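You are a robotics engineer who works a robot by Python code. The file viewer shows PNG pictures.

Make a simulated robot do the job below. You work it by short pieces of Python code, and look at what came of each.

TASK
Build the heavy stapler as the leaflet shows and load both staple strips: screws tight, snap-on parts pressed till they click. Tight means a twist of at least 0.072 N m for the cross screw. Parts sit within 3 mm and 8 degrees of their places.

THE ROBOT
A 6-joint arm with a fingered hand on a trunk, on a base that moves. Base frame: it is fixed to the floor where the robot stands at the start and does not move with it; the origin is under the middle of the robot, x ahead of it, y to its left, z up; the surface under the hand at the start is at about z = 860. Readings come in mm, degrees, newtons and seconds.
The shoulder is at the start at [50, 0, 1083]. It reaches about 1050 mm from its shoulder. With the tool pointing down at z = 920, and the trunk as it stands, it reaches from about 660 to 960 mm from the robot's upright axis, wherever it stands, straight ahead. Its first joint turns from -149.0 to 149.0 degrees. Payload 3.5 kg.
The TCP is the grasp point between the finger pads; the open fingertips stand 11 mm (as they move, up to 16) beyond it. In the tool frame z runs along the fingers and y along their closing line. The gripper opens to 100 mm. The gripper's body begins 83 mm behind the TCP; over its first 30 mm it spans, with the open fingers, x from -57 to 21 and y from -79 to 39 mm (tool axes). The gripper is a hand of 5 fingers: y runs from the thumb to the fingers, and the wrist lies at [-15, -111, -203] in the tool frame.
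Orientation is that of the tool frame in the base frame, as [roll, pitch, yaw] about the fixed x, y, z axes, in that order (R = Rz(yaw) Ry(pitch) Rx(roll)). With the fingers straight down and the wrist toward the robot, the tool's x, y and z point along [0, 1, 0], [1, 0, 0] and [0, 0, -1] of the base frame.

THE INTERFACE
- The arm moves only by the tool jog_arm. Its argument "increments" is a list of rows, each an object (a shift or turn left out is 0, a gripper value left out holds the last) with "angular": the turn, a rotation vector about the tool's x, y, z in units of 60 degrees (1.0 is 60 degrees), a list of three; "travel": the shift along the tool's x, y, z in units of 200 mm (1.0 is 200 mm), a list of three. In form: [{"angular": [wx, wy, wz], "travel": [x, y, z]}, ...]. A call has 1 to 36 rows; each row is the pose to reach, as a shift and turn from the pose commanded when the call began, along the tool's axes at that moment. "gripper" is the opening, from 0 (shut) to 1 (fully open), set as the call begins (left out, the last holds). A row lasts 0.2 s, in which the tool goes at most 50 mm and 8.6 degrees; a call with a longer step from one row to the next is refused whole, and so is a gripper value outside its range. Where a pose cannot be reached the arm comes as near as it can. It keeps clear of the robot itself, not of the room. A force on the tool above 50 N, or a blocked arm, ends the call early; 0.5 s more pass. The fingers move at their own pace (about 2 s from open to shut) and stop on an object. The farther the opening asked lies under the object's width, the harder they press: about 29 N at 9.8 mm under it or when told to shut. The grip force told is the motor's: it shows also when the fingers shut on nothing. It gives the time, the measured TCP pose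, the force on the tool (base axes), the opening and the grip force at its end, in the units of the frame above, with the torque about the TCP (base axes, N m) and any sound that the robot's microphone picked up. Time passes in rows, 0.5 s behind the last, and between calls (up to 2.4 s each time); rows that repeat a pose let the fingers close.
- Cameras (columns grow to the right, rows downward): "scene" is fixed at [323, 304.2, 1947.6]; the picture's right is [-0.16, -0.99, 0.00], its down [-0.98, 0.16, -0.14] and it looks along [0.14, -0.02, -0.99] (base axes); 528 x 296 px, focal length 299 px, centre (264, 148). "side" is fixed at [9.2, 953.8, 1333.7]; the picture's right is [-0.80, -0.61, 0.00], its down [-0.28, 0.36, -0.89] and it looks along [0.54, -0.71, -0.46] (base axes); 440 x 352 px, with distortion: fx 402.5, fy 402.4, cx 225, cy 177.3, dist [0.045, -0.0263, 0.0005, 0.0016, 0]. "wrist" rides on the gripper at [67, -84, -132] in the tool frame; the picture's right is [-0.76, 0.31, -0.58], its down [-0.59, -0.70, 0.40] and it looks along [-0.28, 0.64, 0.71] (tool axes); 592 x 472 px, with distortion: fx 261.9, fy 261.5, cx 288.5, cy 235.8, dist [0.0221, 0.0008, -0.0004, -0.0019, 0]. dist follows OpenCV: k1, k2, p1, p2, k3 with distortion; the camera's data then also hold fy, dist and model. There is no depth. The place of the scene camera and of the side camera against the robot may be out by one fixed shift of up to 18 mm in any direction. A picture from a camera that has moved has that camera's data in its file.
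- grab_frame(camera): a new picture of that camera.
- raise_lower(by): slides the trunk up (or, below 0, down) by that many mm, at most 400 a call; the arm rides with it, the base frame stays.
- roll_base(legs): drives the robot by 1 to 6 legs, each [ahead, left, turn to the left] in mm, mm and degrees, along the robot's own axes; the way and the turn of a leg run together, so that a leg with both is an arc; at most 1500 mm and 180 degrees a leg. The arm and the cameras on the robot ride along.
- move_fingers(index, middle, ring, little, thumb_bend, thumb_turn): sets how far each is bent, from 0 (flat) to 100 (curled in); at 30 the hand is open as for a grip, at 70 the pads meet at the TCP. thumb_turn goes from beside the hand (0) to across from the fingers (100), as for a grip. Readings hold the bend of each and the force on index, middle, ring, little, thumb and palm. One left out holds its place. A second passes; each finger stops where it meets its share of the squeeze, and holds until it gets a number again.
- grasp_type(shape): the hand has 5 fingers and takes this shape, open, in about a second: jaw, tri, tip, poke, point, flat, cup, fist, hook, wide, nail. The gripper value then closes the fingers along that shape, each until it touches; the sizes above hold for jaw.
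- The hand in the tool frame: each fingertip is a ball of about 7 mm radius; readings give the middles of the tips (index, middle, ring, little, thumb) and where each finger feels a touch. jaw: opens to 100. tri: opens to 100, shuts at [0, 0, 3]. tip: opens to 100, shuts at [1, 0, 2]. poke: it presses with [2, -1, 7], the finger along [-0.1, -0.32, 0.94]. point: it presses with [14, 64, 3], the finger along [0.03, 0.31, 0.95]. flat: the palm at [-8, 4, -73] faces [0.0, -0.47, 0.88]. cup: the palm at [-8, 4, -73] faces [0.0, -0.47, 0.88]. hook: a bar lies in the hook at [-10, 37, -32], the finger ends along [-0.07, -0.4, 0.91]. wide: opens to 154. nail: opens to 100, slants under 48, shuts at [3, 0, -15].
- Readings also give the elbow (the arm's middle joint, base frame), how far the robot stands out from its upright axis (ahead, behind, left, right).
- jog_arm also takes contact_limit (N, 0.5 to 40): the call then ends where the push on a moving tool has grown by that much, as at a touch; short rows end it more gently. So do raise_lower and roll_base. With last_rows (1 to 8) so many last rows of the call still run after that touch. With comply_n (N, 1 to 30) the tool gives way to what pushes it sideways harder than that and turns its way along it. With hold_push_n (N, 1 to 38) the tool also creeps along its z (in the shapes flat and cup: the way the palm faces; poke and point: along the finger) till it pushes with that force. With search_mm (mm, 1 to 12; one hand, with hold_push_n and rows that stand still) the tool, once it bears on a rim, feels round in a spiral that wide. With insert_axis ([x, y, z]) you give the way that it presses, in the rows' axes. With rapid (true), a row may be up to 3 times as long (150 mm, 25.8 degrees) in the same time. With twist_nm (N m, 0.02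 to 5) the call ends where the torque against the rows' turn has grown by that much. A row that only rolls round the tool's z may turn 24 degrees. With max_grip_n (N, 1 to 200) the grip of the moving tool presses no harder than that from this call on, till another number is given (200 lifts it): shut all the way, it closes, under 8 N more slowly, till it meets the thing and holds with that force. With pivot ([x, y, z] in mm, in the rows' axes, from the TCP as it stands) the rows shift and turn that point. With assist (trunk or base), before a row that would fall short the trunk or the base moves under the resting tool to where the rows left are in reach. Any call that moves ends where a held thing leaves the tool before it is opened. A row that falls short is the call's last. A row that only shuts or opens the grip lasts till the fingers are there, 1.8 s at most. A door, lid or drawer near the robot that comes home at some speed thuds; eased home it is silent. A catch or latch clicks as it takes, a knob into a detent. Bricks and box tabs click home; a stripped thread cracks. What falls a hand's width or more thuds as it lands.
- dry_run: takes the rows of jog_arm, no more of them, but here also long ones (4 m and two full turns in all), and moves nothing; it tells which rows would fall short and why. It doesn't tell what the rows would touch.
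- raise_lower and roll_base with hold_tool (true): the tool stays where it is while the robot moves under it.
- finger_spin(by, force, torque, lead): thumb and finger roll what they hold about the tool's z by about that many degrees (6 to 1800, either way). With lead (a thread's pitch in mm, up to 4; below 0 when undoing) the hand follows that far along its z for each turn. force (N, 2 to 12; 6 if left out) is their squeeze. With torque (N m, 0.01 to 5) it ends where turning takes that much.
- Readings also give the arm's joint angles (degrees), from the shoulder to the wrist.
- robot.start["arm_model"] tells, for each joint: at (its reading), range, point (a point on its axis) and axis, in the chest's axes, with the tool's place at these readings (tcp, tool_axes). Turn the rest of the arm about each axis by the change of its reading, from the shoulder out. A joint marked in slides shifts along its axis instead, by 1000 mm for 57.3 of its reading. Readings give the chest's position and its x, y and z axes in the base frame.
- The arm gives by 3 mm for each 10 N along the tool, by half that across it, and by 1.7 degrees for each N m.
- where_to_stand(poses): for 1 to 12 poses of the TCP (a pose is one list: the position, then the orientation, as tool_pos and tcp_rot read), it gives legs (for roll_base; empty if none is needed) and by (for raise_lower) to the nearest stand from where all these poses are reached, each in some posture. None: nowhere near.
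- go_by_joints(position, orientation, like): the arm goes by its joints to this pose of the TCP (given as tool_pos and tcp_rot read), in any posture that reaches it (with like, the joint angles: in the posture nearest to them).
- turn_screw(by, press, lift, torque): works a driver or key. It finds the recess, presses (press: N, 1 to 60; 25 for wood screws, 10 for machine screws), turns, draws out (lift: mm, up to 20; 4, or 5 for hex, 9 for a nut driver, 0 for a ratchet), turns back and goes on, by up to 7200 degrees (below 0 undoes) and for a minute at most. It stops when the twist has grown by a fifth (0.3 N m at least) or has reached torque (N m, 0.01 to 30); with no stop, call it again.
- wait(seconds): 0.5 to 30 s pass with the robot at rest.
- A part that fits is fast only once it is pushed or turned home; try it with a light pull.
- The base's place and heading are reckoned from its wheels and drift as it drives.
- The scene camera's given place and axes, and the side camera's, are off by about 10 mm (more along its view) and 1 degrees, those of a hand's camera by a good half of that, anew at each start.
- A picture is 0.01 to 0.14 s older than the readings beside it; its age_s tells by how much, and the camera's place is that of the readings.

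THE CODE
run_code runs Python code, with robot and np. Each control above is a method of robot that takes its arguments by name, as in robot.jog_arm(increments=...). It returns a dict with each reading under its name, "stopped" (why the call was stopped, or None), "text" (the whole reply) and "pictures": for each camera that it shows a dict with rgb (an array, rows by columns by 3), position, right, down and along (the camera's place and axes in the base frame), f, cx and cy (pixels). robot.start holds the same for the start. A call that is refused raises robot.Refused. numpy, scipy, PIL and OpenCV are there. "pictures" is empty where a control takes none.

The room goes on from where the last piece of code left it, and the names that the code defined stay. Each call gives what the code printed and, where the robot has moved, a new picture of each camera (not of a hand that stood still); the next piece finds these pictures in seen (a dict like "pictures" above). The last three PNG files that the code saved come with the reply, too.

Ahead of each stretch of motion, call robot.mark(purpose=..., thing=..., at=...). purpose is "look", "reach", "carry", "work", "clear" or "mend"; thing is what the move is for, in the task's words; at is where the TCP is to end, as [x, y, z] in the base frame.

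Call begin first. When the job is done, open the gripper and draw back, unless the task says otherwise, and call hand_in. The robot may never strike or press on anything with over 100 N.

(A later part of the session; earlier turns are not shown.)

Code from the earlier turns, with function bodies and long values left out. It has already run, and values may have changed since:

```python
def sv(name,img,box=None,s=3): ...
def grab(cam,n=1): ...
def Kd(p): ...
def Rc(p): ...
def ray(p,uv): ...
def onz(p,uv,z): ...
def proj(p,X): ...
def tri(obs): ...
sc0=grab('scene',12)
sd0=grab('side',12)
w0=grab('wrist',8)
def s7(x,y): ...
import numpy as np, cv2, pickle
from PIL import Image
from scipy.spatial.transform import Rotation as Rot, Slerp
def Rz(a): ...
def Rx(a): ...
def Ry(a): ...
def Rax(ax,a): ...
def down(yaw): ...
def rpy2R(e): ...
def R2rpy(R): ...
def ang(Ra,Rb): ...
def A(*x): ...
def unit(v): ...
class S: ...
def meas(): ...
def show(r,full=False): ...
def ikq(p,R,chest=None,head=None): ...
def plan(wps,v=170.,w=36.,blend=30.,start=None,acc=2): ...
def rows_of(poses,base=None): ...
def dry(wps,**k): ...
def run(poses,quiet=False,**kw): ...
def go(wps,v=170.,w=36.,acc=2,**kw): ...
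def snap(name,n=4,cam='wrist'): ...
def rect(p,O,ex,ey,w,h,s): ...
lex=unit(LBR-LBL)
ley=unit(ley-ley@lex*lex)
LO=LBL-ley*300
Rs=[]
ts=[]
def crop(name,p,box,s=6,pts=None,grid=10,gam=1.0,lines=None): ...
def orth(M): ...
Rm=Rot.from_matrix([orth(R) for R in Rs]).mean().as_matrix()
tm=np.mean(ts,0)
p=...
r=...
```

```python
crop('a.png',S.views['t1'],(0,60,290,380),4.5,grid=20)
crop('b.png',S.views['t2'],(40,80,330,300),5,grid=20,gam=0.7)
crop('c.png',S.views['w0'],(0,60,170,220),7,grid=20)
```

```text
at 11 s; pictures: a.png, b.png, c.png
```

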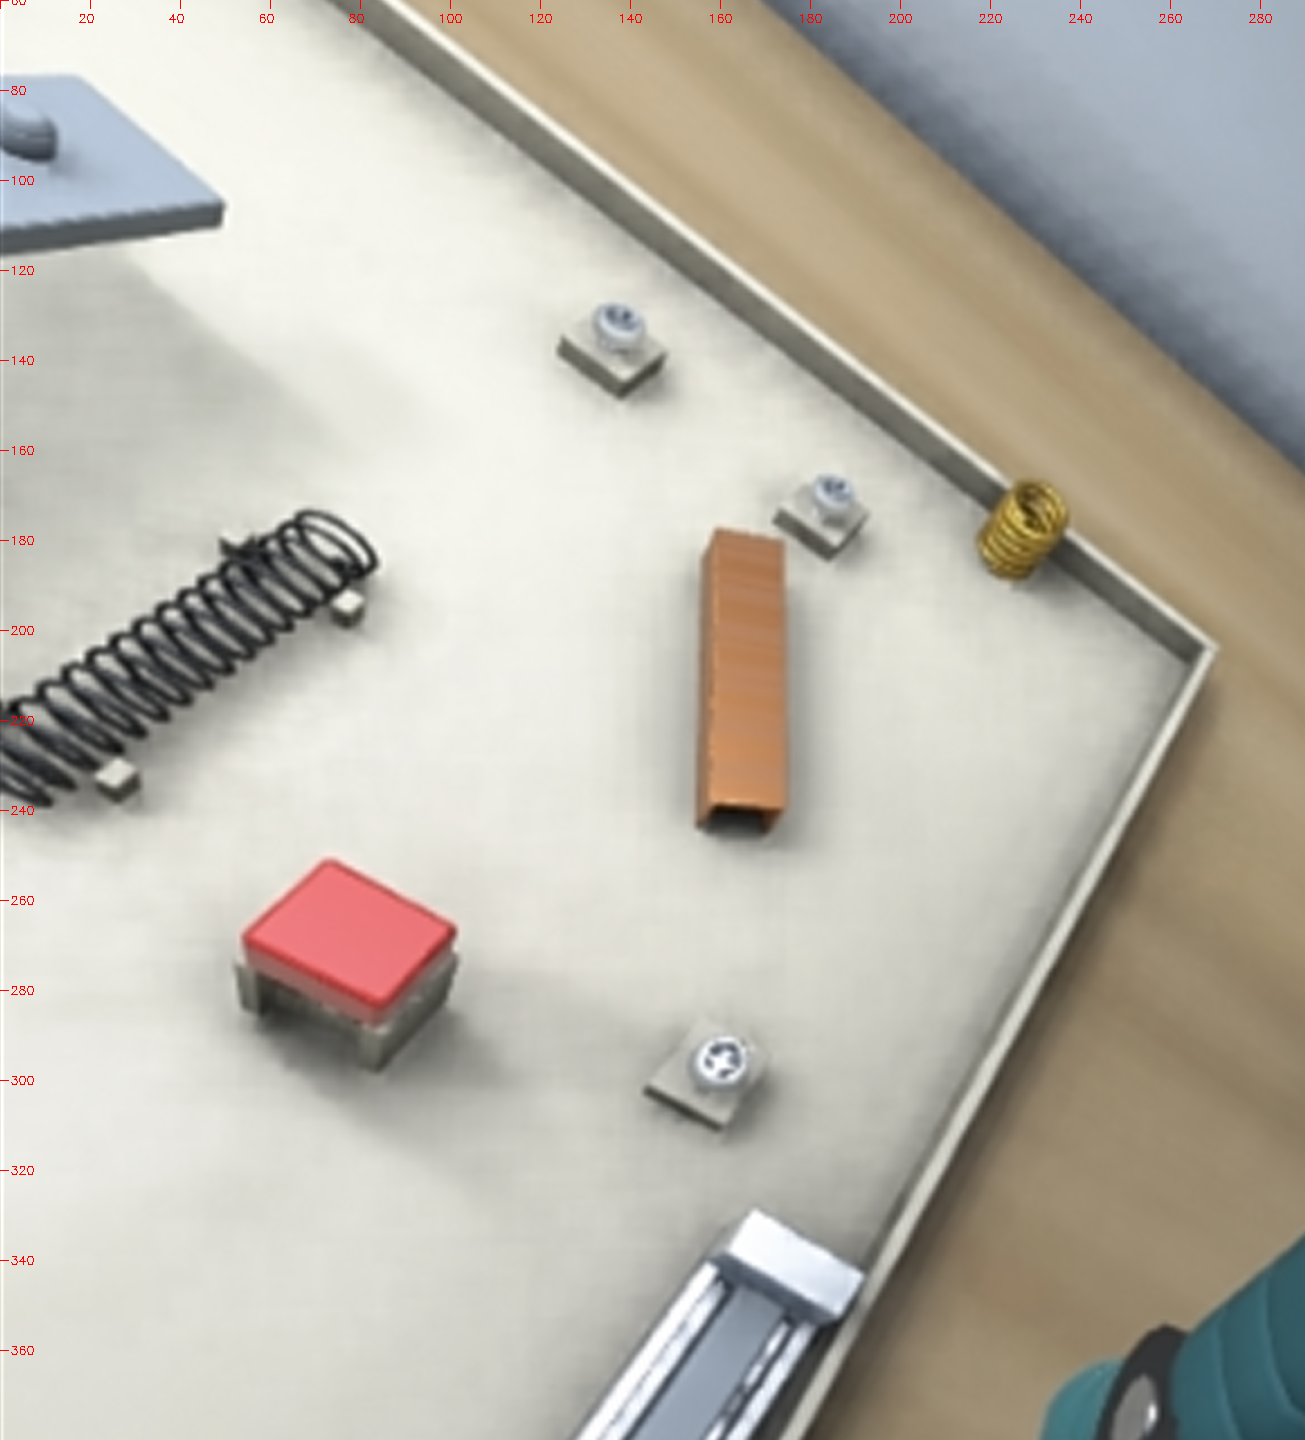

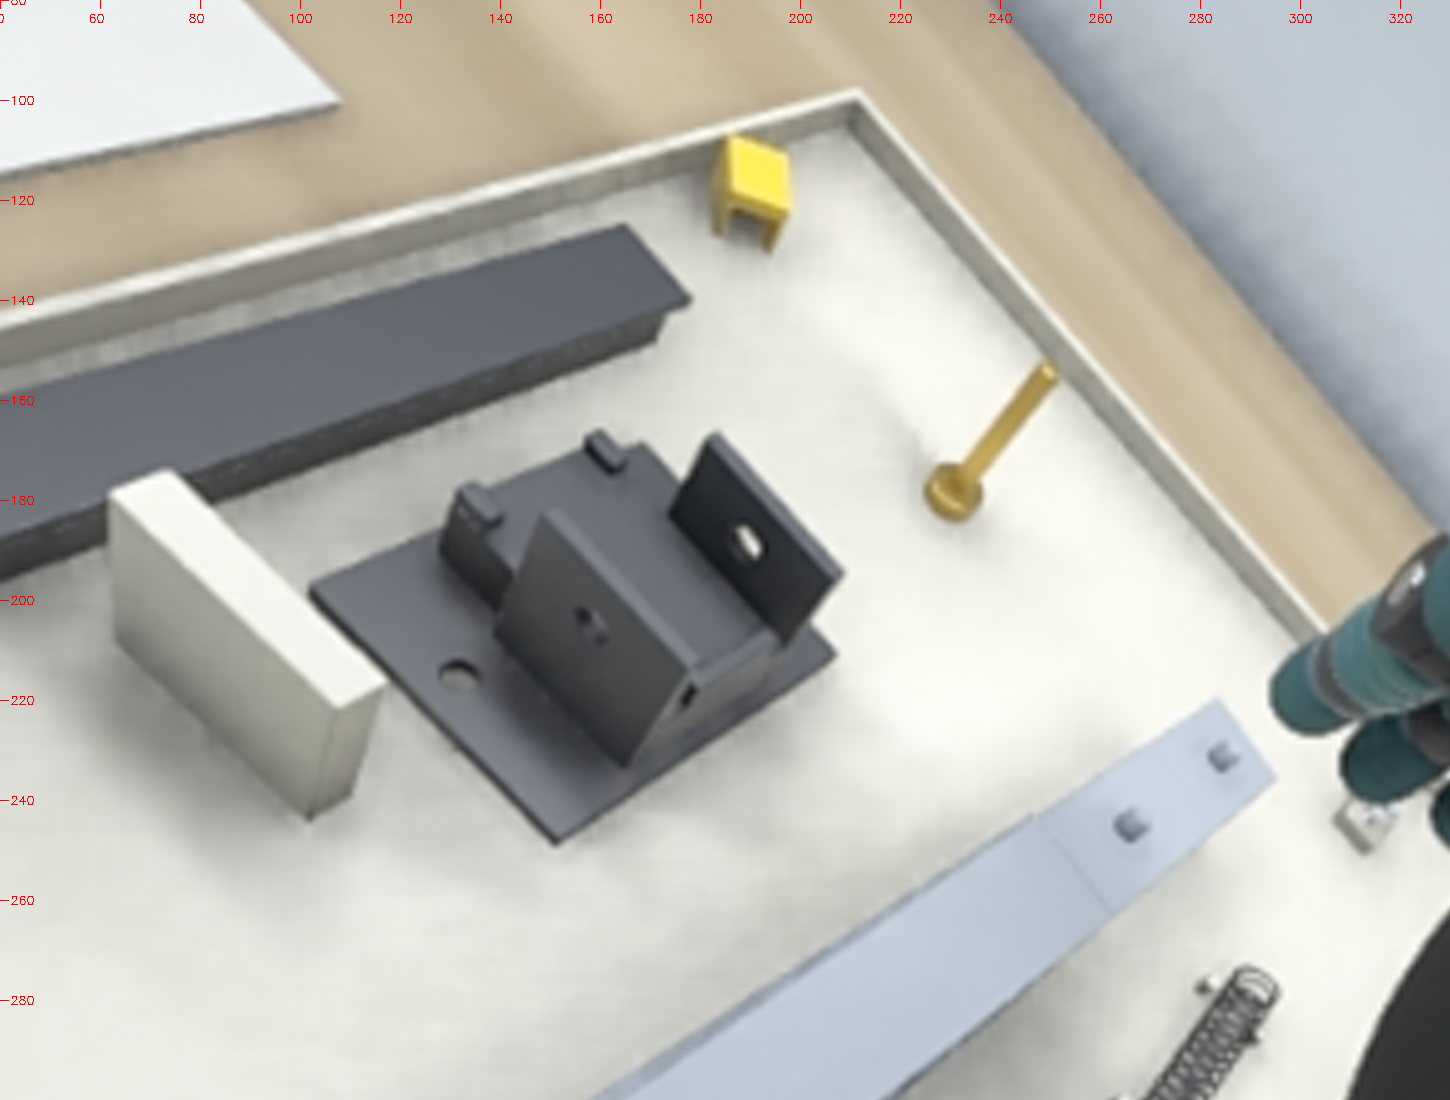

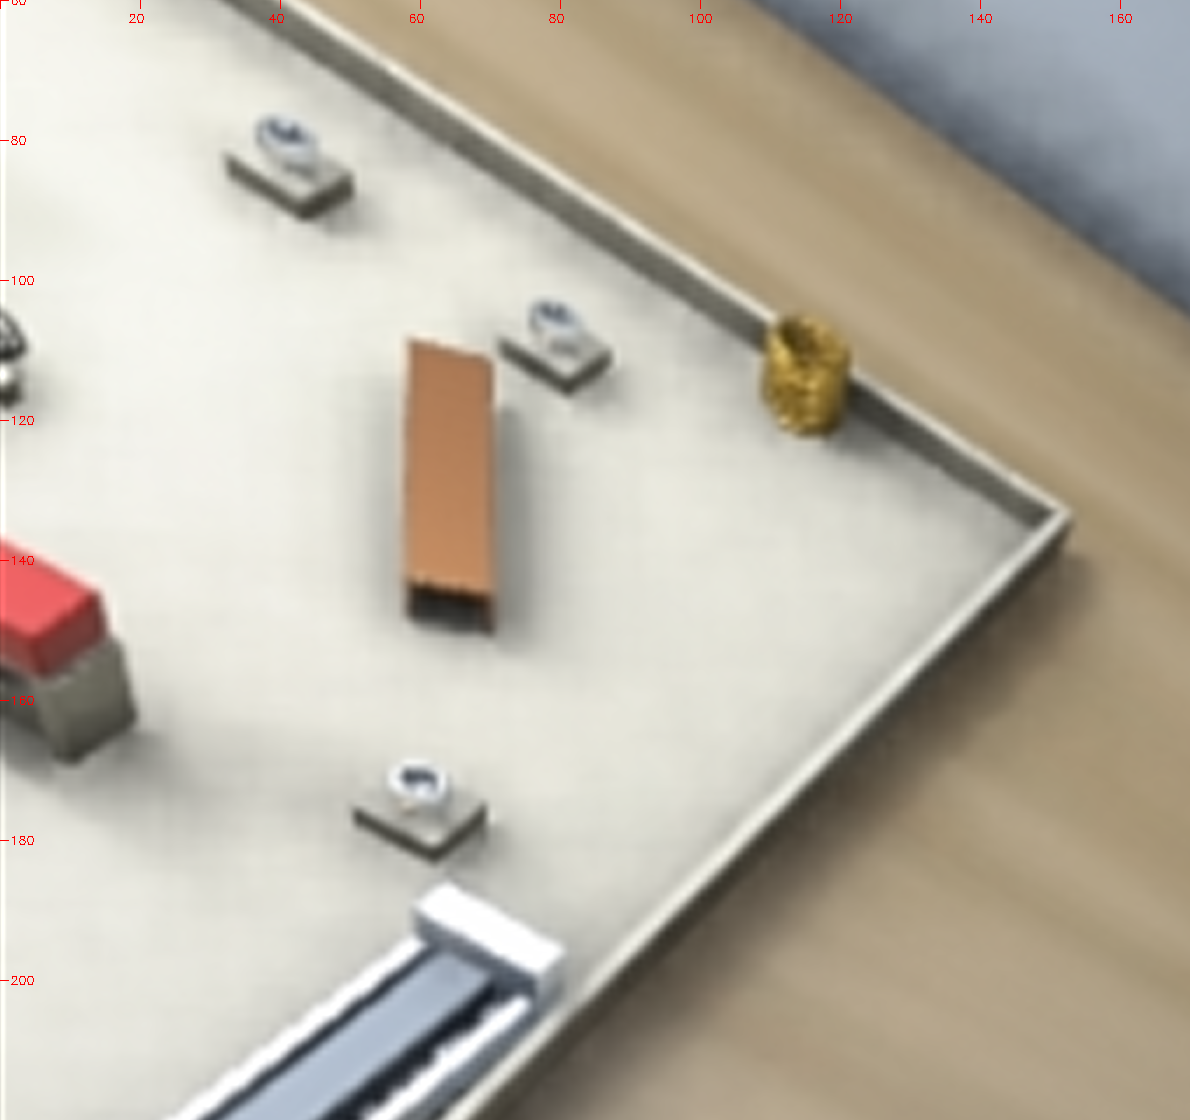

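```python
crop('a.png',S.views['t2'],(160,220,380,472),5,grid=20)
crop('b.png',S.views['l1'],(220,220,470,472),5,grid=20,gam=0.8)
crop('c.png',S.views['l2'],(300,310,500,472),6,grid=20,gam=0.8)
```

```text
at 11 s; pictures: a.png, b.png, c.png
```

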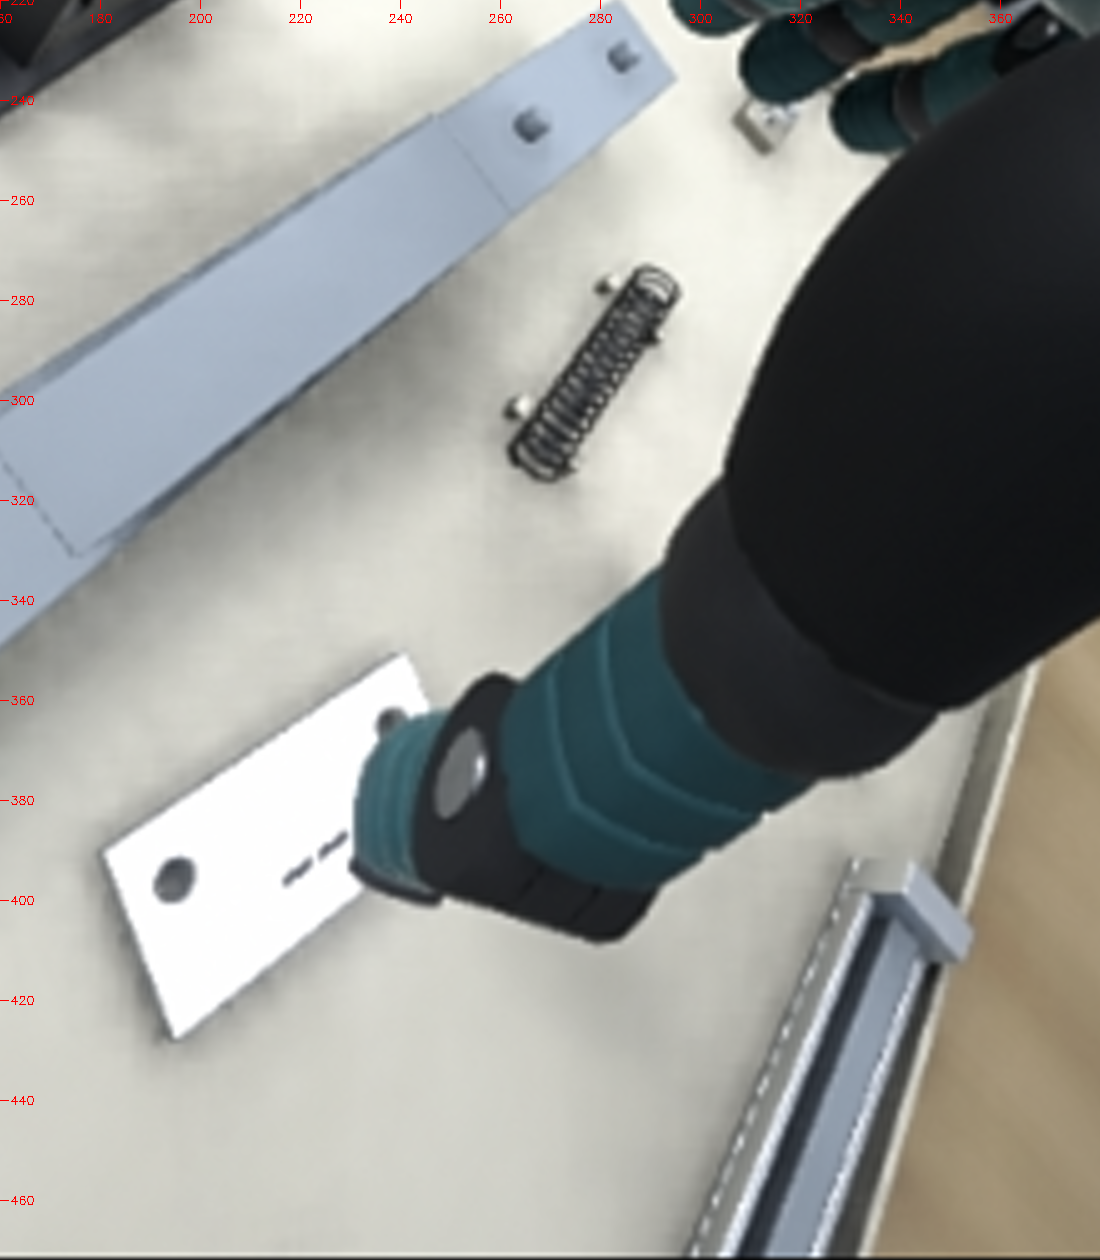

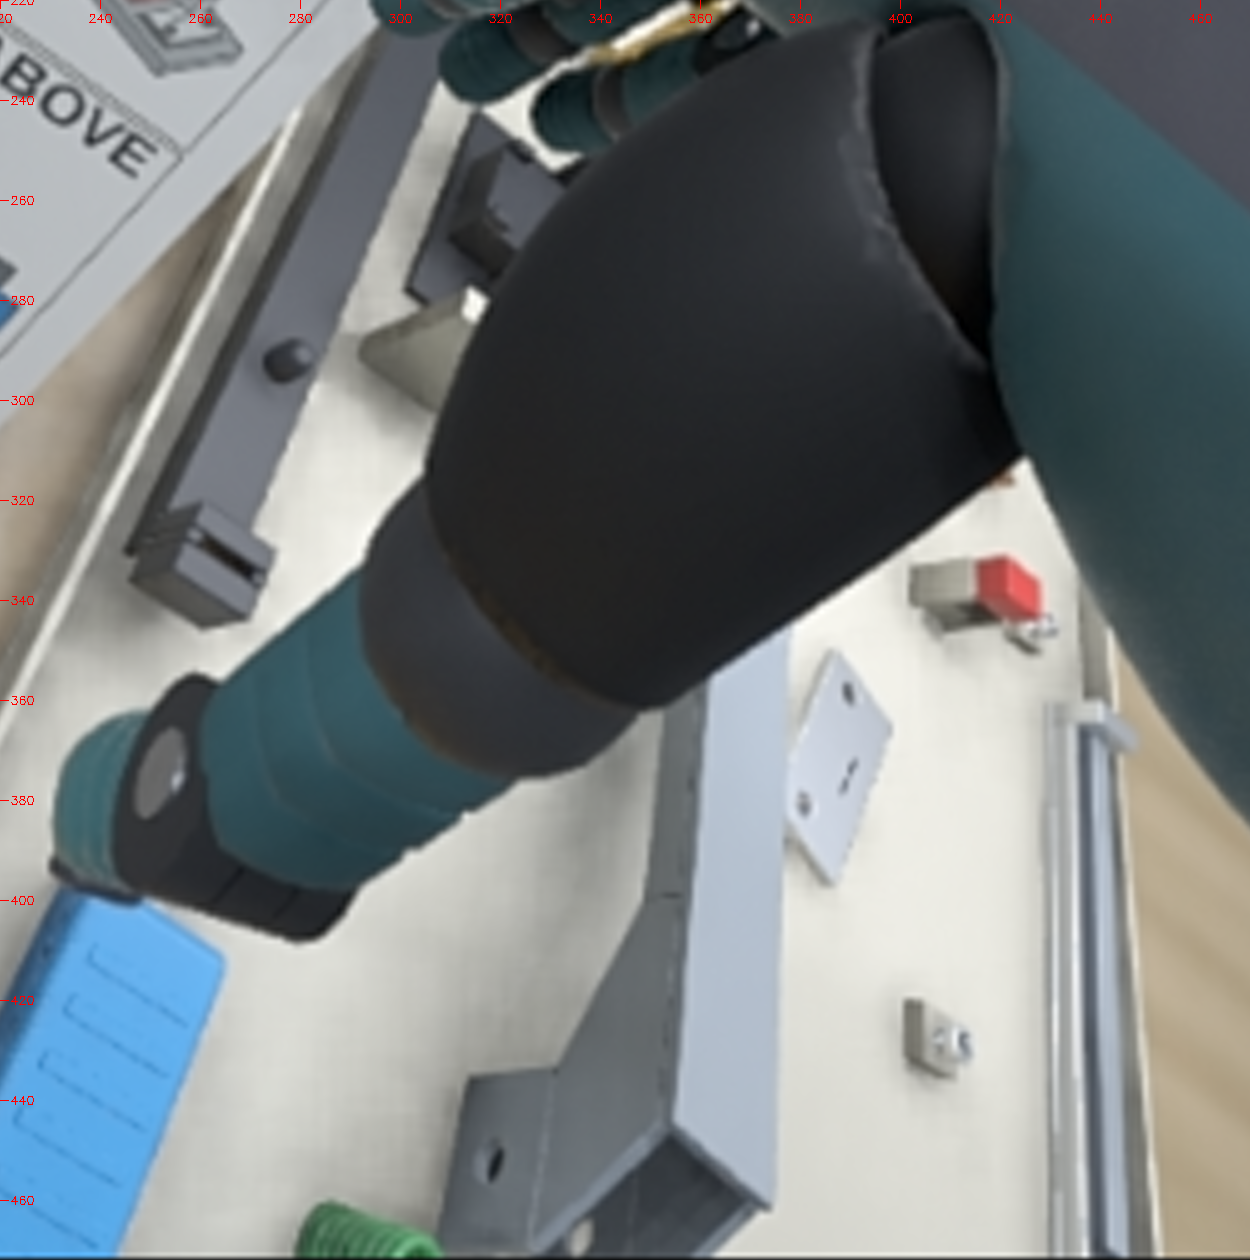

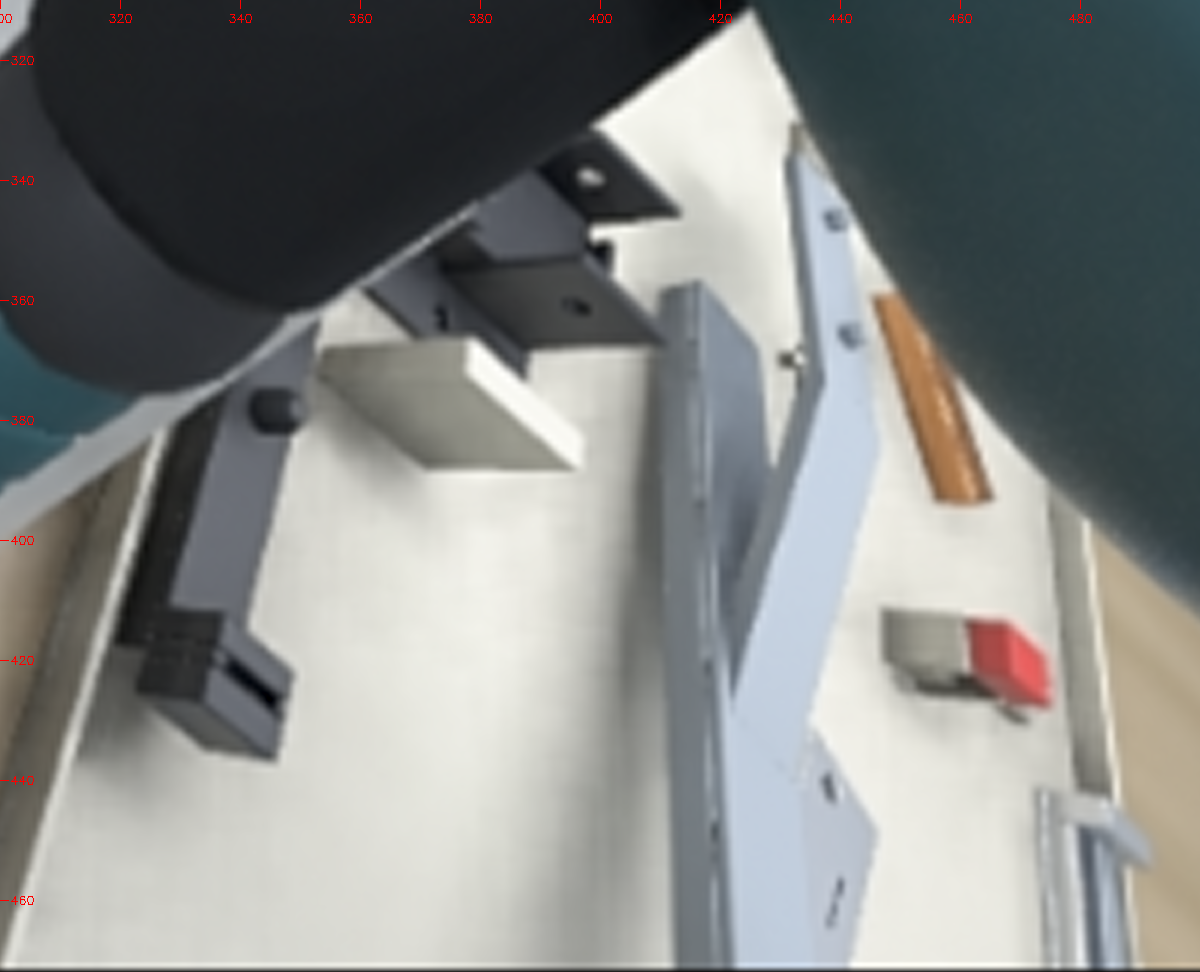

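```python
from scipy.optimize import least_squares
S.views['sc']=sc0; S.views['sd']=sd0; sc0['fixed']='scene'; sd0['fixed']='side'
OBS={}
def lab(view,box,s,**pts):
    for n,q in pts.items(): OBS.setdefault(n,{})[view]=A(box[0]+q[0]/s,box[1]+q[1]/s)
lab('l3',(0,280),4,BH1=(547,229),BH2=(304,549),PcFL=(421,55),PcFR=(1392,626),AH1=(1307.5,692),SH=(1166,737),rimB=(705,243))
lab('l2',(0,240),5,SH=(716,951.5),AH1=(994,933),PcFR=(1177,875),rimB=(100,159))
lab('l1',(0,240),5,AH1=(321,442),AH2=(17,756),PcFR=(610,398),PcNR=(47,1067))
lab('t1',(0,60),4.5,s1=(620,318),s2=(834,488),s3=(722,1058),trayFR=(1220,647),st1a=(716,528),st1b=(786,540),st1c=(784,809),st1d=(710,804),levL=(78,75),levR=(224,204),blR=(459,932),blN=(381,1010),blF=(329,857),blL=(241,936),mgL=(756,1208),mgR=(865,1277))
lab('w0',(0,60),7,s1=(284,132),s2=(552,315),s3=(418,778),trayFR=(1073,514),st1a=(409,338),st1b=(492,358),st1c=(492,596),st1d=(407,580),blR=(101,594),blN=(32,641),mgL=(446,882),mgR=(565,950))
lab('t2',(40,80),5,levL=(1218,699),levR=(1277,776),trayFL=(860,88),whNL=(108,492),whFL=(168,469),whFR=(387,684),whNR=(337,709),whbR=(310,822),whbL=(115,638),ckFh=(747,543),ckNh=(590,623),brNL=(310,589),pinT=(1047,371))
lab('t2',(160,220),5,anH2=(175,879),anNL=(103,853),anNR=(176,1040),anFL=(403,653),mgL=(916,865),mgR=(974,933))
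lab('l1',(220,220),5,anH2=(804,803),anH1=(849,692),anNR=(831,886),anFL=(835,649),anFR=(893,728),whbL=(359,350),brNL=(412,288),s4=(963,1044),blL=(1002,557))
lab('l2',(300,310),6,whbL=(318,372),whbR=(427,468),whNL=(465,375),whFL=(474,338),whFR=(585,438),whNR=(580,468),ckFh=(591,177),ckNh=(577,305),anFR=(878,832),anH1=(829,787))
del OBS['whbL']['l2']
# fixed cameras, rough labels
lab('sd',(0,70),4,BH1=(503,881),BH2=(612,934),AH1=(820,618),AH2=(891,642),SH=(811,670),PcFL=(400,933),PcFR=(814,583),PcNR=(959,630))
for n in ('BH1','BH2','AH1','AH2','SH','PcFL','PcFR','PcNR'): OBS[n]['sd']-=0.375
lab('sc',(70,20),6,BH1=(563,940),BH2=(586,1031),AH1=(929,849),AH2=(946,918),SH=(873,902),PcFL=(494,934),PcFR=(963,803),PcNR=(1000,943))
lab('sc',(220,20),7,trayFR=(745,97),trayFL=(73,278),levL=(439,301),levR=(482,296),anH1=(625,534),anH2=(619,608))
for n in OBS:
    if 'sc' in OBS[n]: OBS[n]['sc']=OBS[n]['sc']-0.42
# leaflet matches
def handmask(p):
    m=np.zeros(p['rgb'].shape[:2],np.uint8)
    if 'fixed' not in p: cv2.fillPoly(m,[np.array([(285,215),(370,150),(592,190),(592,472),(540,472),(425,325),(290,418),(222,400),(225,365),(300,310),(315,260)],np.int32)],255)
    return m
s=2.0; RI={};RM={}
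for v in ('l1','l2','l3','sd'):
    p=S.views[v]; RI[v]=cv2.cvtColor(rect(p,LO,lex,ley,420,300,s),cv2.COLOR_RGB2GRAY).astype(np.float32)
    q=dict(p); q['rgb']=255-handmask(p); RM[v]=rect(q,LO,lex,ley,420,300,s)>250
def subpk(c):
    _,mx,_,(x,y)=cv2.minMaxLoc(c)
    if x==0 or y==0 or x==c.shape[1]-1 or y==c.shape[0]-1: return 0,0,0
    dx=(c[y,x-1]-c[y,x+1])/(2*(c[y,x-1]-2*c[y,x]+c[y,x+1])); dy=(c[y-1,x]-c[y+1,x])/(2*(c[y-1,x]-2*c[y,x]+c[y+1,x]))
    return mx,x+dx,y+dy
h=18;sr=20;k=0
for ref in ('l2','l3'):
    cs=cv2.goodFeaturesToTrack(RI[ref],45,0.05,36,mask=cv2.erode(RM[ref].astype(np.uint8),np.ones((2*h+3,2*h+3))),blockSize=15).reshape(-1,2).astype(int)
    for x,y in cs:
        if min(x,y)<h+sr or x>840-h-sr-1 or y>600-h-sr-1: continue
        o={ref:proj(S.views[ref],LO+lex*x/s+ley*y/s)}
        for v in RI:
            if v==ref: continue
            T=RI[ref][y-h:y+h+1,x-h:x+h+1]
            if v=='sd': T=cv2.GaussianBlur(RI[ref],(0,0),1.5)[y-h:y+h+1,x-h:x+h+1]
            mx,px,py=subpk(cv2.matchTemplate(RI[v][y-h-sr:y+h+sr+1,x-h-sr:x+h+sr+1],T,cv2.TM_CCOEFF_NORMED))
            X=x+px-sr;Y=y+py-sr
            if mx>0.88 and RM[v][int(Y)-h:int(Y)+h+1,int(X)-h:int(X)+h+1].all(): o[v]=proj(S.views[v],LO+lex*X/s+ley*Y/s)
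        if len(o)>=2 and len([v for v in o if v!='sd'])>=2: OBS['lf%d'%k]=o;k+=1
print(k,{v:sum(v in o for o in OBS.values()) for v in S.views})
ba=r'''
class CAL: he=np.zeros(6); fx={'scene':np.zeros(6),'side':np.zeros(6)}; dv={}; X={}; src='cam'
def toolpose(p,src=None):
    src=src or CAL.src
    if src=='cam': R=orth(Rc(p))@Rm.T; return np.array(p['position'])-R@tm,R
    if src=='meas': return p['tp'],p['tR']
    if src=='avg':
        a,Ra=toolpose(p,'cam'); return (a+p['tp'])/2,orth(Ra+p['tR'])
    return p['cp'],p['cR']
def rv(x): return cv2.Rodrigues(np.radians(np.array(x,float)))[0]
def campose(p,he=None,fx=None,dv=None):
    he=CAL.he if he is None else he; fx=CAL.fx if fx is None else fx
    if 'fixed' in p:
        d=fx[p['fixed']]; return np.array(p['position'])+d[:3],rv(d[3:])@orth(Rc(p))
    t,R=toolpose(p)
    if dv is not None: t=t+dv[:3];R=rv(dv[3:])@R
    return t+R@(tm+he[:3]),R@rv(he[3:])@Rm
def V(name):
    p=S.views[name]; c,R=campose(p,dv=CAL.dv.get(name)); q=dict(p); q.update(position=c,right=R[:,0],down=R[:,1],along=R[:,2]); return q
def pj(K,d,c,R,X):
    Y=(X-c)@R; x=Y[:,0]/Y[:,2]; y=Y[:,1]/Y[:,2]; r2=x*x+y*y; k=1+d[0]*r2+d[1]*r2*r2
    return np.c_[K[0,0]*(x*k+2*d[2]*x*y+d[3]*(r2+2*x*x))+K[0,2],K[1,1]*(y*k+d[2]*(r2+2*y*y)+2*d[3]*x*y)+K[1,2]]
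def BA(sp=0.6,sr=0.1,verbose=True,extra=None):
    from scipy.sparse import lil_matrix
    names=[n for n in OBS if len(OBS[n])>=2]; vs=sorted({v for n in names for v in OBS[n]}); wv=[v for v in vs if 'fixed' not in S.views[v]]
    X0=np.array([tri([(V(v),uv) for v,uv in OBS[n].items()])[0] for n in names])
    idx={v:[i for i,n in enumerate(names) if v in OBS[n]] for v in vs}; UV={v:np.array([OBS[names[i]][v] for i in idx[v]]) for v in vs}
    SG={v:np.array([(0.2 if names[i].startswith('lf') else 0.4) for i in idx[v]])[:,None] for v in vs}
    no=18+6*len(wv)
    def f(x,raw=False):
        he=x[:6]; fx={'scene':x[6:12],'side':x[12:18]}; X=x[no:].reshape(-1,3); out=[];rw={}
        for v in vs:
            p=S.views[v]; dv=x[18+6*wv.index(v):24+6*wv.index(v)] if v in wv else None
            c,R=campose(p,he,fx,dv); e=pj(*Kd(p),c,R,X[idx[v]])-UV[v]; rw[v]=e; e=(e/SG[v]).ravel(); out.append(np.sign(e)*np.sqrt(8*(np.sqrt(1+e*e/4)-1)))
        if raw: return rw
        out+=[he/A(4,4,4,.6,.6,.6),x[6:12]/A(15,15,15,1,1,1),x[12:18]/A(15,15,15,1,1,1),(x[18:no].reshape(-1,6)/A(sp,sp,sp,sr,sr,sr)).ravel()]
        if extra: out.append(extra(he,dict(zip(names,X))))
        return np.concatenate(out)
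    x0=np.r_[CAL.he,CAL.fx['scene'],CAL.fx['side'],np.zeros(6*len(wv)),X0.ravel()]
    r=least_squares(f,x0,method='lm',max_nfev=len(x0)*15); x=r.x
    CAL.he=x[:6];CAL.fx={'scene':x[6:12],'side':x[12:18]}; CAL.dv.update({v:x[18+6*i:24+6*i] for i,v in enumerate(wv)}); CAL.X=dict(zip(names,x[no:].reshape(-1,3)))
    sd=np.sqrt(np.diag(np.linalg.inv(r.jac.T@r.jac)))
    print(CAL.src,'cost',round(r.cost,1),'he',CAL.he,'+-',sd[:6])
    if verbose:
        print(CAL.fx); rw=f(x,True)
        for v in vs: print(v,CAL.dv.get(v),'rms',np.sqrt((rw[v]**2).mean()).round(2),[(names[i],e.round(1)) for i,e in zip(idx[v],rw[v]) if np.abs(e).max()>0.9])
'''
exec(ba)
import time;t=time.time()
for src in ('meas','avg','cam'):
    CAL.src=src; CAL.dv={}; BA(verbose=(src=='cam'))
print(time.time()-t)
for n,X in CAL.X.items():
    if not n.startswith('lf'): print(n,X)
```

```text
10 {'t1': 16, 't2': 19, 'l1': 22, 'l2': 23, 'l3': 8, 'w0': 12, 'sc': 14, 'sd': 8}
meas cost 77.1 he [-2.4   4.37  0.46  0.26  0.01 -0.07] +- [2.45 3.02 3.78 0.24 0.12 0.08]
avg cost 75.1 he [-3.83  3.36  0.57  0.24 -0.02 -0.07] +- [2.45 3.02 3.78 0.24 0.12 0.08]
cam cost 74.8 he [-5.26  2.34  0.69  0.22 -0.05 -0.07] +- [2.44 3.02 3.77 0.24 0.12 0.08]
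{'scene': array([-10.01,  -0.31,   2.15,  -0.07,  -0.1 ,   0.42]), 'side': array([-14.81, -11.33,   5.53,   0.33,   0.33,   0.01])}
l1 [-0.19  0.05  0.65  0.05  0.02 -0.02] rms 0.94 [('blL', array([-0.2,  6. ]))]
l2 [ 0.38 -0.    0.21  0.06 -0.03 -0.02] rms 0.2 []
l3 [-0.18 -0.05 -0.96  0.02  0.03 -0.01] rms 0.62 [('rimB', array([ 0.2, -0.9])), ('lf7', array([-0.2,  2.2]))]
sc None rms 0.17 []
sd None rms 0.13 []
t1 [-0.26  0.17 -0.33 -0.05  0.02 -0.01] rms 0.12 []
t2 [ 0.35  0.07  0.65 -0.02 -0.05  0.07] rms 0.18 []
w0 [-0.06 -0.22 -0.23 -0.04  0.03 -0.  ] rms 0.1 []
27.63183307647705
BH1 [417.24 648.96 877.87]
BH2 [361.99 642.3  877.31]
PcFL [428.58 690.69 876.47]
PcFR [462.51 403.16 873.88]
AH1 [436.6  427.85 875.48]
SH [410.77 465.96 877.04]
rimB [432.29 622.67 880.07]
AH2 [394.98 422.57 875.91]
PcNR [374.96 393.13 875.33]
s1 [811.69 112.1  878.86]
s2 [815.76  62.51 877.98]
s3 [708.71   0.04 879.38]
trayFR [863.84 -24.4  874.91]
st1a [789.25  69.67 877.19]
st1b [797.46  59.91 877.75]
st1c [751.58  22.16 876.25]
st1d [743.53  31.66 876.28]
levL [762.08 164.14 900.22]
levR [761.39 141.08 899.77]
blR [695.41  37.84 901.15]
blN [682.84  36.79 899.63]
blL [682.    55.49 895.64]
mgL [692.   -19.23 884.99]
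mgR [693.13 -39.6  884.62]
trayFL [818.16 352.28 874.81]
whNL [603.01 276.54 908.27]
whFL [610.79 277.47 908.81]
whFR [615.68 237.7  907.96]
whNR [608.45 237.18 907.63]
whbR [607.95 236.98 864.75]
whbL [603.13 276.65 865.9 ]
ckFh [687.03 241.31 896.99]
ckNh [651.02 237.99 898.49]
brNL [629.59 272.78 868.56]
anH2 [590.94  92.53 867.64]
anNR [578.44  74.46 865.23]
anFL [642.16  88.23 865.41]
anH1 [631.05  82.16 867.8 ]
anFR [633.55  59.8  866.81]
at 11 s; pictures: none, as the robot has not moved
```

```python
del OBS['blL']['l1']; del OBS['lf7']
def toolcam(he=None):
    he=CAL.he if he is None else he; p=dict(S.views['t1']); R=rv(he[3:])@Rm
    p.update(position=tm+he[:3],right=R[:,0],down=R[:,1],along=R[:,2]); return p
def sphere(p,c,r):
    c=np.array(c,float); d=unit(c-p['position']); a=unit(np.cross(d,[0.3,0.5,1])); b=np.cross(d,a); t=np.linspace(0,2*np.pi,40)[:,None]
    return proj(p,c+r*(np.cos(t)*a+np.sin(t)*b))
p=S.views['t2']; tc=toolcam(); t0=toolcam(np.zeros(6))
L=[sphere(tc,c,7) for c in p['tips']]+[(sphere(t0,c,7),(255,0,0)) for c in p['tips']]
a=crop(None,p,(280,180,360,260),9,lines=L,gam=0.6); b=crop(None,p,(215,340,295,420),9,lines=L,gam=0.6)
Image.fromarray(np.hstack([a,b])).save('a.png')
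```

```text
at 11 s; pictures: a.png
```

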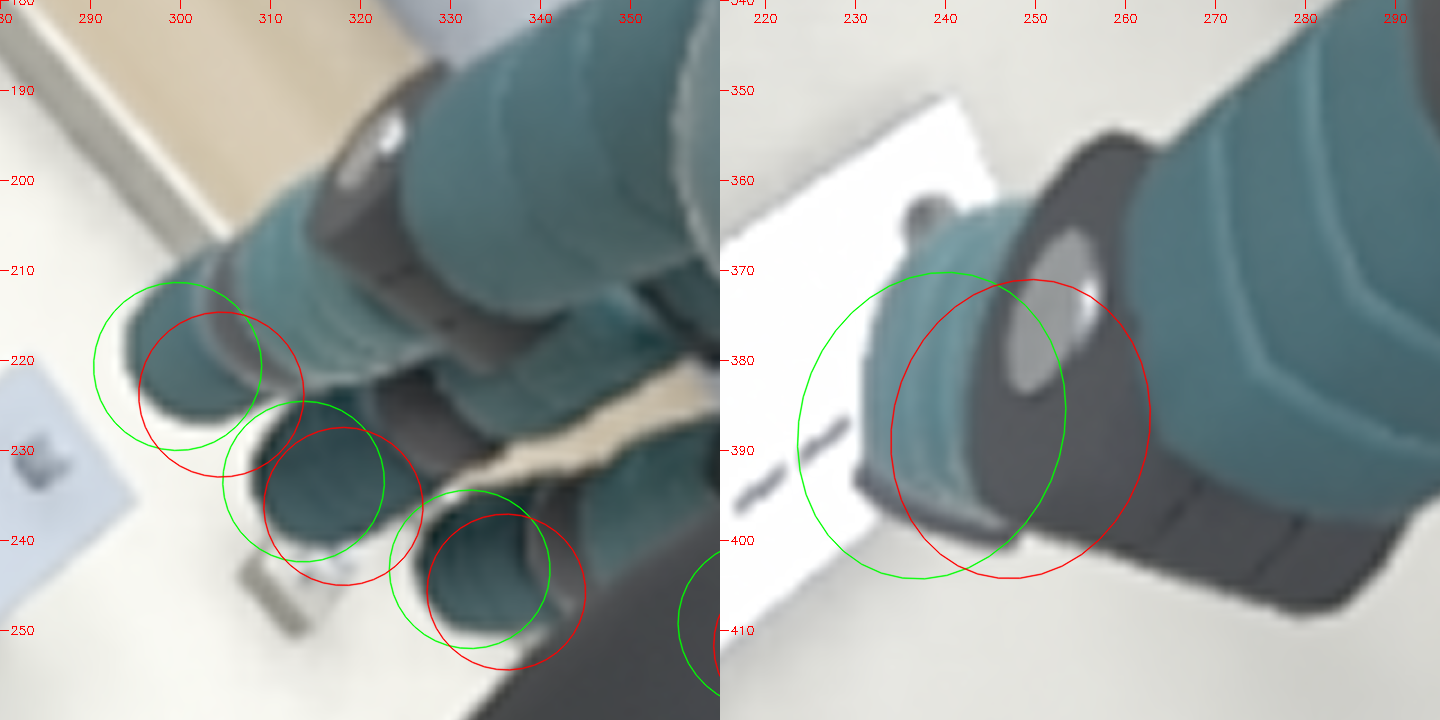

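```python
ba2=r'''
TIPOBS=[]   # (point in tool frame, pixel, sigma)
KNOWN=[]    # (name, axis, value, sigma)
def BA(sp=0.6,sr=0.1,verbose=True,its=8):
    names=[n for n in OBS if len(OBS[n])>=2]; vs=sorted({v for n in names for v in OBS[n]}); wv=[v for v in vs if 'fixed' not in S.views[v]]
    X=np.array([tri([(V(v),uv) for v,uv in OBS[n].items()])[0] for n in names])
    idx={v:np.array([i for i,n in enumerate(names) if v in OBS[n]]) for v in vs}; UV={v:np.array([OBS[names[i]][v] for i in idx[v]]) for v in vs}
    SG={v:np.array([(0.2 if names[i].startswith('lf') else 0.35) for i in idx[v]])[:,None] for v in vs}
    no=18+6*len(wv); x=np.r_[CAL.he,CAL.fx['scene'],CAL.fx['side'],np.concatenate([CAL.dv.get(v,np.zeros(6)) for v in wv]),X.ravel()]; N=len(x)
    pri=np.r_[4,4,4,.6,.6,.6,[15,15,15,1,1,1]*2,np.concatenate([S.views[v].get('prior',[sp,sp,sp,sr,sr,sr]) for v in wv])]
    def res(v,x,dX=0):
        p=S.views[v]; dv=x[18+6*wv.index(v):24+6*wv.index(v)] if v in wv else None
        c,R=campose(p,x[:6],{'scene':x[6:12],'side':x[12:18]},dv); return pj(*Kd(p),c,R,x[no:].reshape(-1,3)[idx[v]]+dX)-UV[v]
    for it in range(its):
        H=np.zeros((N,N));g=np.zeros(N);cost=0
        H[range(no),range(no)]+=1/pri**2; g[:no]+=x[:no]/pri**2; cost+=((x[:no]/pri)**2).sum()
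        for v in vs:
            e=res(v,x); w=1/SG[v]/(1+((e/SG[v])**2).sum(1,keepdims=True)/9)**.5; n=len(e)
            cols=(list(range(6))+list(range(18+6*wv.index(v),24+6*wv.index(v)))) if v in wv else (list(range(6,12)) if S.views[v]['fixed']=='scene' else list(range(12,18)))
            J=np.zeros((2*n,len(cols)+3*n))
            for k,j in enumerate(cols):
                y=x.copy();y[j]+=1e-3; J[:,k]=((res(v,y)-e)/1e-3*w).ravel()
            for a in range(3):
                d=(res(v,x,np.eye(3)[a]*1e-3)-e)/1e-3*w
                J[2*np.arange(n),len(cols)+3*np.arange(n)+a]=d[:,0];J[2*np.arange(n)+1,len(cols)+3*np.arange(n)+a]=d[:,1]
            cc=np.r_[cols,(no+3*idx[v][:,None]+np.arange(3)).ravel()]; r=(e*w).ravel()
            H[np.ix_(cc,cc)]+=J.T@J; g[cc]+=J.T@r; cost+=r@r
        if TIPOBS:
            f=lambda he:np.concatenate([(proj(toolcam(he),c)-uv)/s for c,uv,s in TIPOBS]); r=f(x[:6])
            J=np.array([(f(x[:6]+np.eye(6)[j]*1e-3)-r)/1e-3 for j in range(6)]).T; H[:6,:6]+=J.T@J; g[:6]+=J.T@r; cost+=r@r; tr=r
        for n,a,val,s in KNOWN:
            j=no+3*names.index(n)+a; H[j,j]+=1/s**2; g[j]+=(x[j]-val)/s**2
        x=x-np.linalg.solve(H+1e-9*np.eye(N),g)
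    CAL.he=x[:6];CAL.fx={'scene':x[6:12],'side':x[12:18]}; CAL.dv.update({v:x[18+6*i:24+6*i] for i,v in enumerate(wv)}); CAL.X=dict(zip(names,x[no:].reshape(-1,3)))
    sd=np.sqrt(np.diag(np.linalg.inv(H))); CAL.sd=dict(zip(names,sd[no:].reshape(-1,3)))
    print(CAL.src,'cost',round(cost,1),'he',CAL.he,'+-',sd[:6],'tips',tr if TIPOBS else '')
    if verbose:
        print(CAL.fx)
        for v in vs:
            e=res(v,x); print(v,CAL.dv.get(v),len(e),'rms',np.sqrt((e**2).mean()).round(2),[(names[i],q.round(1)) for i,q in zip(idx[v],e) if np.abs(q).max()>0.9])
'''
exec(ba2)
tp=S.views['t2']['tips']
TIPOBS+= [(tp[0],A(302.5,218.3),1.5),(tp[1],A(316.4,232),1.5),(tp[2],A(334.7,242),1.5),(tp[4],A(246,382),3)]
BA(verbose=False)
Lp=np.array([X for n,X in CAL.X.items() if n.startswith('lf')]); c=Lp.mean(0); nn=np.linalg.svd(Lp-c)[2][2]; print(c,nn,(Lp-c)@nn)
lex=unit(np.cross([0,0,1],nn)); lex*=np.sign(-lex[1]); ley=np.cross(nn,lex); ley*=np.sign(-ley[2]); LO=LO-((LO-c)@nn)*nn
for n in [n for n in OBS if n.startswith('lf')]: del OBS[n]
for v in ('l1','l2','l3','sd'):
    p=V(v); RI[v]=cv2.cvtColor(rect(p,LO,lex,ley,420,300,s),cv2.COLOR_RGB2GRAY).astype(np.float32)
    q=dict(p); q['rgb']=255-handmask(p); RM[v]=rect(q,LO,lex,ley,420,300,s)>250
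h=16;sr=8;k=0
for ref in ('l2','l1','l3'):
    cs=cv2.goodFeaturesToTrack(RI[ref],60,0.02,28,mask=cv2.erode(RM[ref].astype(np.uint8),np.ones((2*h+3,2*h+3))),blockSize=15).reshape(-1,2).astype(int)
    for x,y in cs:
        if min(x,y)<h+sr or x>840-h-sr-1 or y>600-h-sr-1: continue
        o={ref:proj(V(ref),LO+lex*x/s+ley*y/s)}
        for v in RI:
            if v==ref: continue
            T=RI[ref][y-h:y+h+1,x-h:x+h+1]
            if v=='sd': T=cv2.GaussianBlur(RI[ref],(0,0),1.5)[y-h:y+h+1,x-h:x+h+1]
            mx,px,py=subpk(cv2.matchTemplate(RI[v][y-h-sr:y+h+sr+1,x-h-sr:x+h+sr+1],T,cv2.TM_CCOEFF_NORMED))
            X=x+px-sr;Y=y+py-sr
            if mx>0.88 and RM[v][int(Y)-h:int(Y)+h+1,int(X)-h:int(X)+h+1].all(): o[v]=proj(V(v),LO+lex*X/s+ley*Y/s)
        if len([v for v in o if v!='sd'])>=2: OBS['lf%d'%k]=o;k+=1
print(k)
for src in ('meas','avg','cam'):
    CAL.src=src; CAL.dv={}; BA(verbose=True)
for n,X in CAL.X.items():
    if not n.startswith('lf'): print(n,X,CAL.sd[n])
```

```text
cam cost 39.8 he [-3.61 -0.17  2.    0.2  -0.23 -0.09] +- [0.97 1.31 1.52 0.22 0.11 0.08] tips [ 0.15  0.41  0.03 -0.19  0.   -0.36 -0.68  0.12]
[536.34 515.96 956.27] [-0.85 -0.12  0.51] [-0.05 -0.01 -0.1   0.05  0.05  0.04  0.05 -0.03  0.  ]
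95
meas cost 57.3 he [-3.42 -0.65  1.85  0.09 -0.16 -0.08] +- [0.95 1.3  1.52 0.21 0.1  0.08] tips [ 0.23  0.59  0.09 -0.03  0.04 -0.23 -0.47  0.06]
{'scene': array([-13.06,   0.32,  -0.19,  -0.  ,  -0.14,   0.34]), 'side': array([-10.65,  -7.9 ,   5.29,  -0.01,   0.76,  -0.17])}
l1 [-0.13 -0.12  0.16  0.02  0.02 -0.03] 57 rms 0.1 [('whbL', array([-0.3,  0.9]))]
l2 [-0.01 -0.42  0.02  0.06 -0.01  0.12] 94 rms 0.07 []
l3 [ 0.14  0.36 -0.2  -0.09  0.02 -0.05] 70 rms 0.05 []
sc None 14 rms 0.17 []
sd None 80 rms 0.08 []
t1 [-0.02 -0.31  0.11 -0.   -0.01 -0.05] 14 rms 0.1 []
t2 [ 0.05  0.44  0.05  0.03 -0.02 -0.  ] 17 rms 0.15 []
w0 [ 0.02  0.06 -0.14 -0.01  0.02  0.04] 12 rms 0.1 []
avg cost 57.4 he [-3.4  -0.67  1.94  0.1  -0.23 -0.09] +- [0.95 1.3  1.52 0.21 0.1  0.08] tips [ 0.19  0.49  0.04 -0.12 -0.02 -0.31 -0.52 -0.01]
{'scene': array([-13.19,  -0.7 ,   0.48,   0.01,  -0.14,   0.37]), 'side': array([-11.98,  -6.87,   4.99,  -0.08,   0.75,  -0.15])}
l1 [-0.26  0.09  0.36  0.03  0.   -0.01] 57 rms 0.09 []
l2 [ 0.29 -0.71 -0.55  0.05  0.02  0.07] 94 rms 0.07 []
l3 [-0.13  0.47  0.09 -0.08 -0.   -0.05] 70 rms 0.05 []
sc None 14 rms 0.16 []
sd None 80 rms 0.08 []
t1 [-0.16 -0.26  0.   -0.01  0.   -0.03] 14 rms 0.1 []
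t2 [ 0.34  0.39  0.2   0.03 -0.03  0.  ] 17 rms 0.15 []
w0 [-0.05  0.03 -0.12 -0.01  0.02  0.02] 12 rms 0.09 []
cam cost 64.9 he [-3.38 -0.68  2.03  0.11 -0.29 -0.09] +- [0.95 1.3  1.52 0.21 0.1  0.08] tips [ 0.15  0.39 -0.01 -0.21 -0.07 -0.39 -0.58 -0.07]
{'scene': array([-13.29,  -1.7 ,   1.15,   0.03,  -0.13,   0.41]), 'side': array([-13.3 ,  -5.84,   4.68,  -0.15,   0.75,  -0.13])}
l1 [-0.39  0.3   0.57  0.04 -0.01  0.02] 57 rms 0.09 []
l2 [ 0.59 -1.01 -1.12  0.04  0.05  0.02] 94 rms 0.07 []
l3 [-0.39  0.59  0.38 -0.07 -0.02 -0.04] 70 rms 0.05 []
sc None 14 rms 0.15 []
sd None 80 rms 0.08 []
t1 [-0.29 -0.21 -0.1  -0.02  0.01 -0.01] 14 rms 0.1 []
t2 [ 0.63  0.34  0.36  0.02 -0.04  0.01] 17 rms 0.15 []
w0 [-0.11  0.   -0.11  0.    0.02  0.01] 12 rms 0.1 []
BH1 [414.78 649.75 876.45] [1.51 0.97 1.89]
BH2 [359.27 643.14 876.44] [1.5  0.96 1.89]
PcFL [426.14 691.66 874.92] [1.52 1.01 1.87]
PcFR [459.47 403.69 874.9 ] [1.46 0.93 1.76]
AH1 [433.74 428.14 876.16] [1.45 0.9  1.74]
SH [408.26 465.44 876.34] [1.46 0.93 1.82]
rimB [430.12 622.52 875.5 ] [1.49 0.93 1.82]
AH2 [392.32 422.94 876.13] [1.46 0.92 1.91]
PcNR [372.49 393.66 875.82] [1.46 0.95 1.96]
s1 [808.74 112.42 878.  ] [2.79 1.88 3.42]
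s2 [812.76  62.86 877.4 ] [2.31 1.23 2.69]
s3 [705.89   0.44 878.8 ] [1.64 0.95 2.14]
trayFR [860.72 -23.89 874.83] [2.19 1.06 2.28]
st1a [786.31  70.   876.49] [2.19 1.25 2.75]
st1b [794.5   60.25 877.13] [2.18 1.18 2.65]
st1c [748.69  22.53 875.68] [1.81 1.   2.31]
st1d [740.66  32.02 875.63] [1.8  1.01 2.36]
levL [759.08 164.34 899.32] [1.73 0.98 1.86]
levR [758.4  141.32 898.94] [1.73 0.96 1.86]
blR [692.57  38.26 900.3 ] [1.6  0.97 2.23]
blN [680.01  37.2  898.77] [1.56 0.96 2.2 ]
mgL [689.21 -18.78 884.5 ] [1.57 0.94 1.86]
mgR [690.34 -39.11 884.22] [1.58 0.96 1.86]
trayFL [815.99 352.58 873.44] [2.51 1.63 2.68]
whNL [600.24 276.36 907.67] [1.42 0.93 1.56]
whFL [607.98 277.3  908.16] [1.42 0.92 1.54]
whFR [612.8  237.71 907.52] [1.42 0.9  1.58]
whNR [605.61 237.18 907.19] [1.41 0.9  1.58]
whbR [605.22 236.87 864.51] [1.47 0.92 1.64]
whbL [600.77 276.86 864.48] [1.49 0.94 1.73]
ckFh [683.96 241.31 896.62] [1.5  0.93 1.63]
ckNh [648.04 237.99 898.12] [1.45 0.91 1.6 ]
brNL [627.26 273.02 867.32] [1.49 0.92 1.68]
anH2 [588.18  93.38 868.13] [1.47 1.06 1.99]
anNR [575.73  75.49 865.92] [1.46 1.15 2.05]
anFL [639.14  89.09 866.03] [1.57 1.13 2.08]
anH1 [628.03  83.37 868.78] [1.81 1.76 2.14]
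anFR [629.96  62.19 868.64] [2.89 4.31 3.5 ]
at 11 s; pictures: none, as the robot has not moved
```

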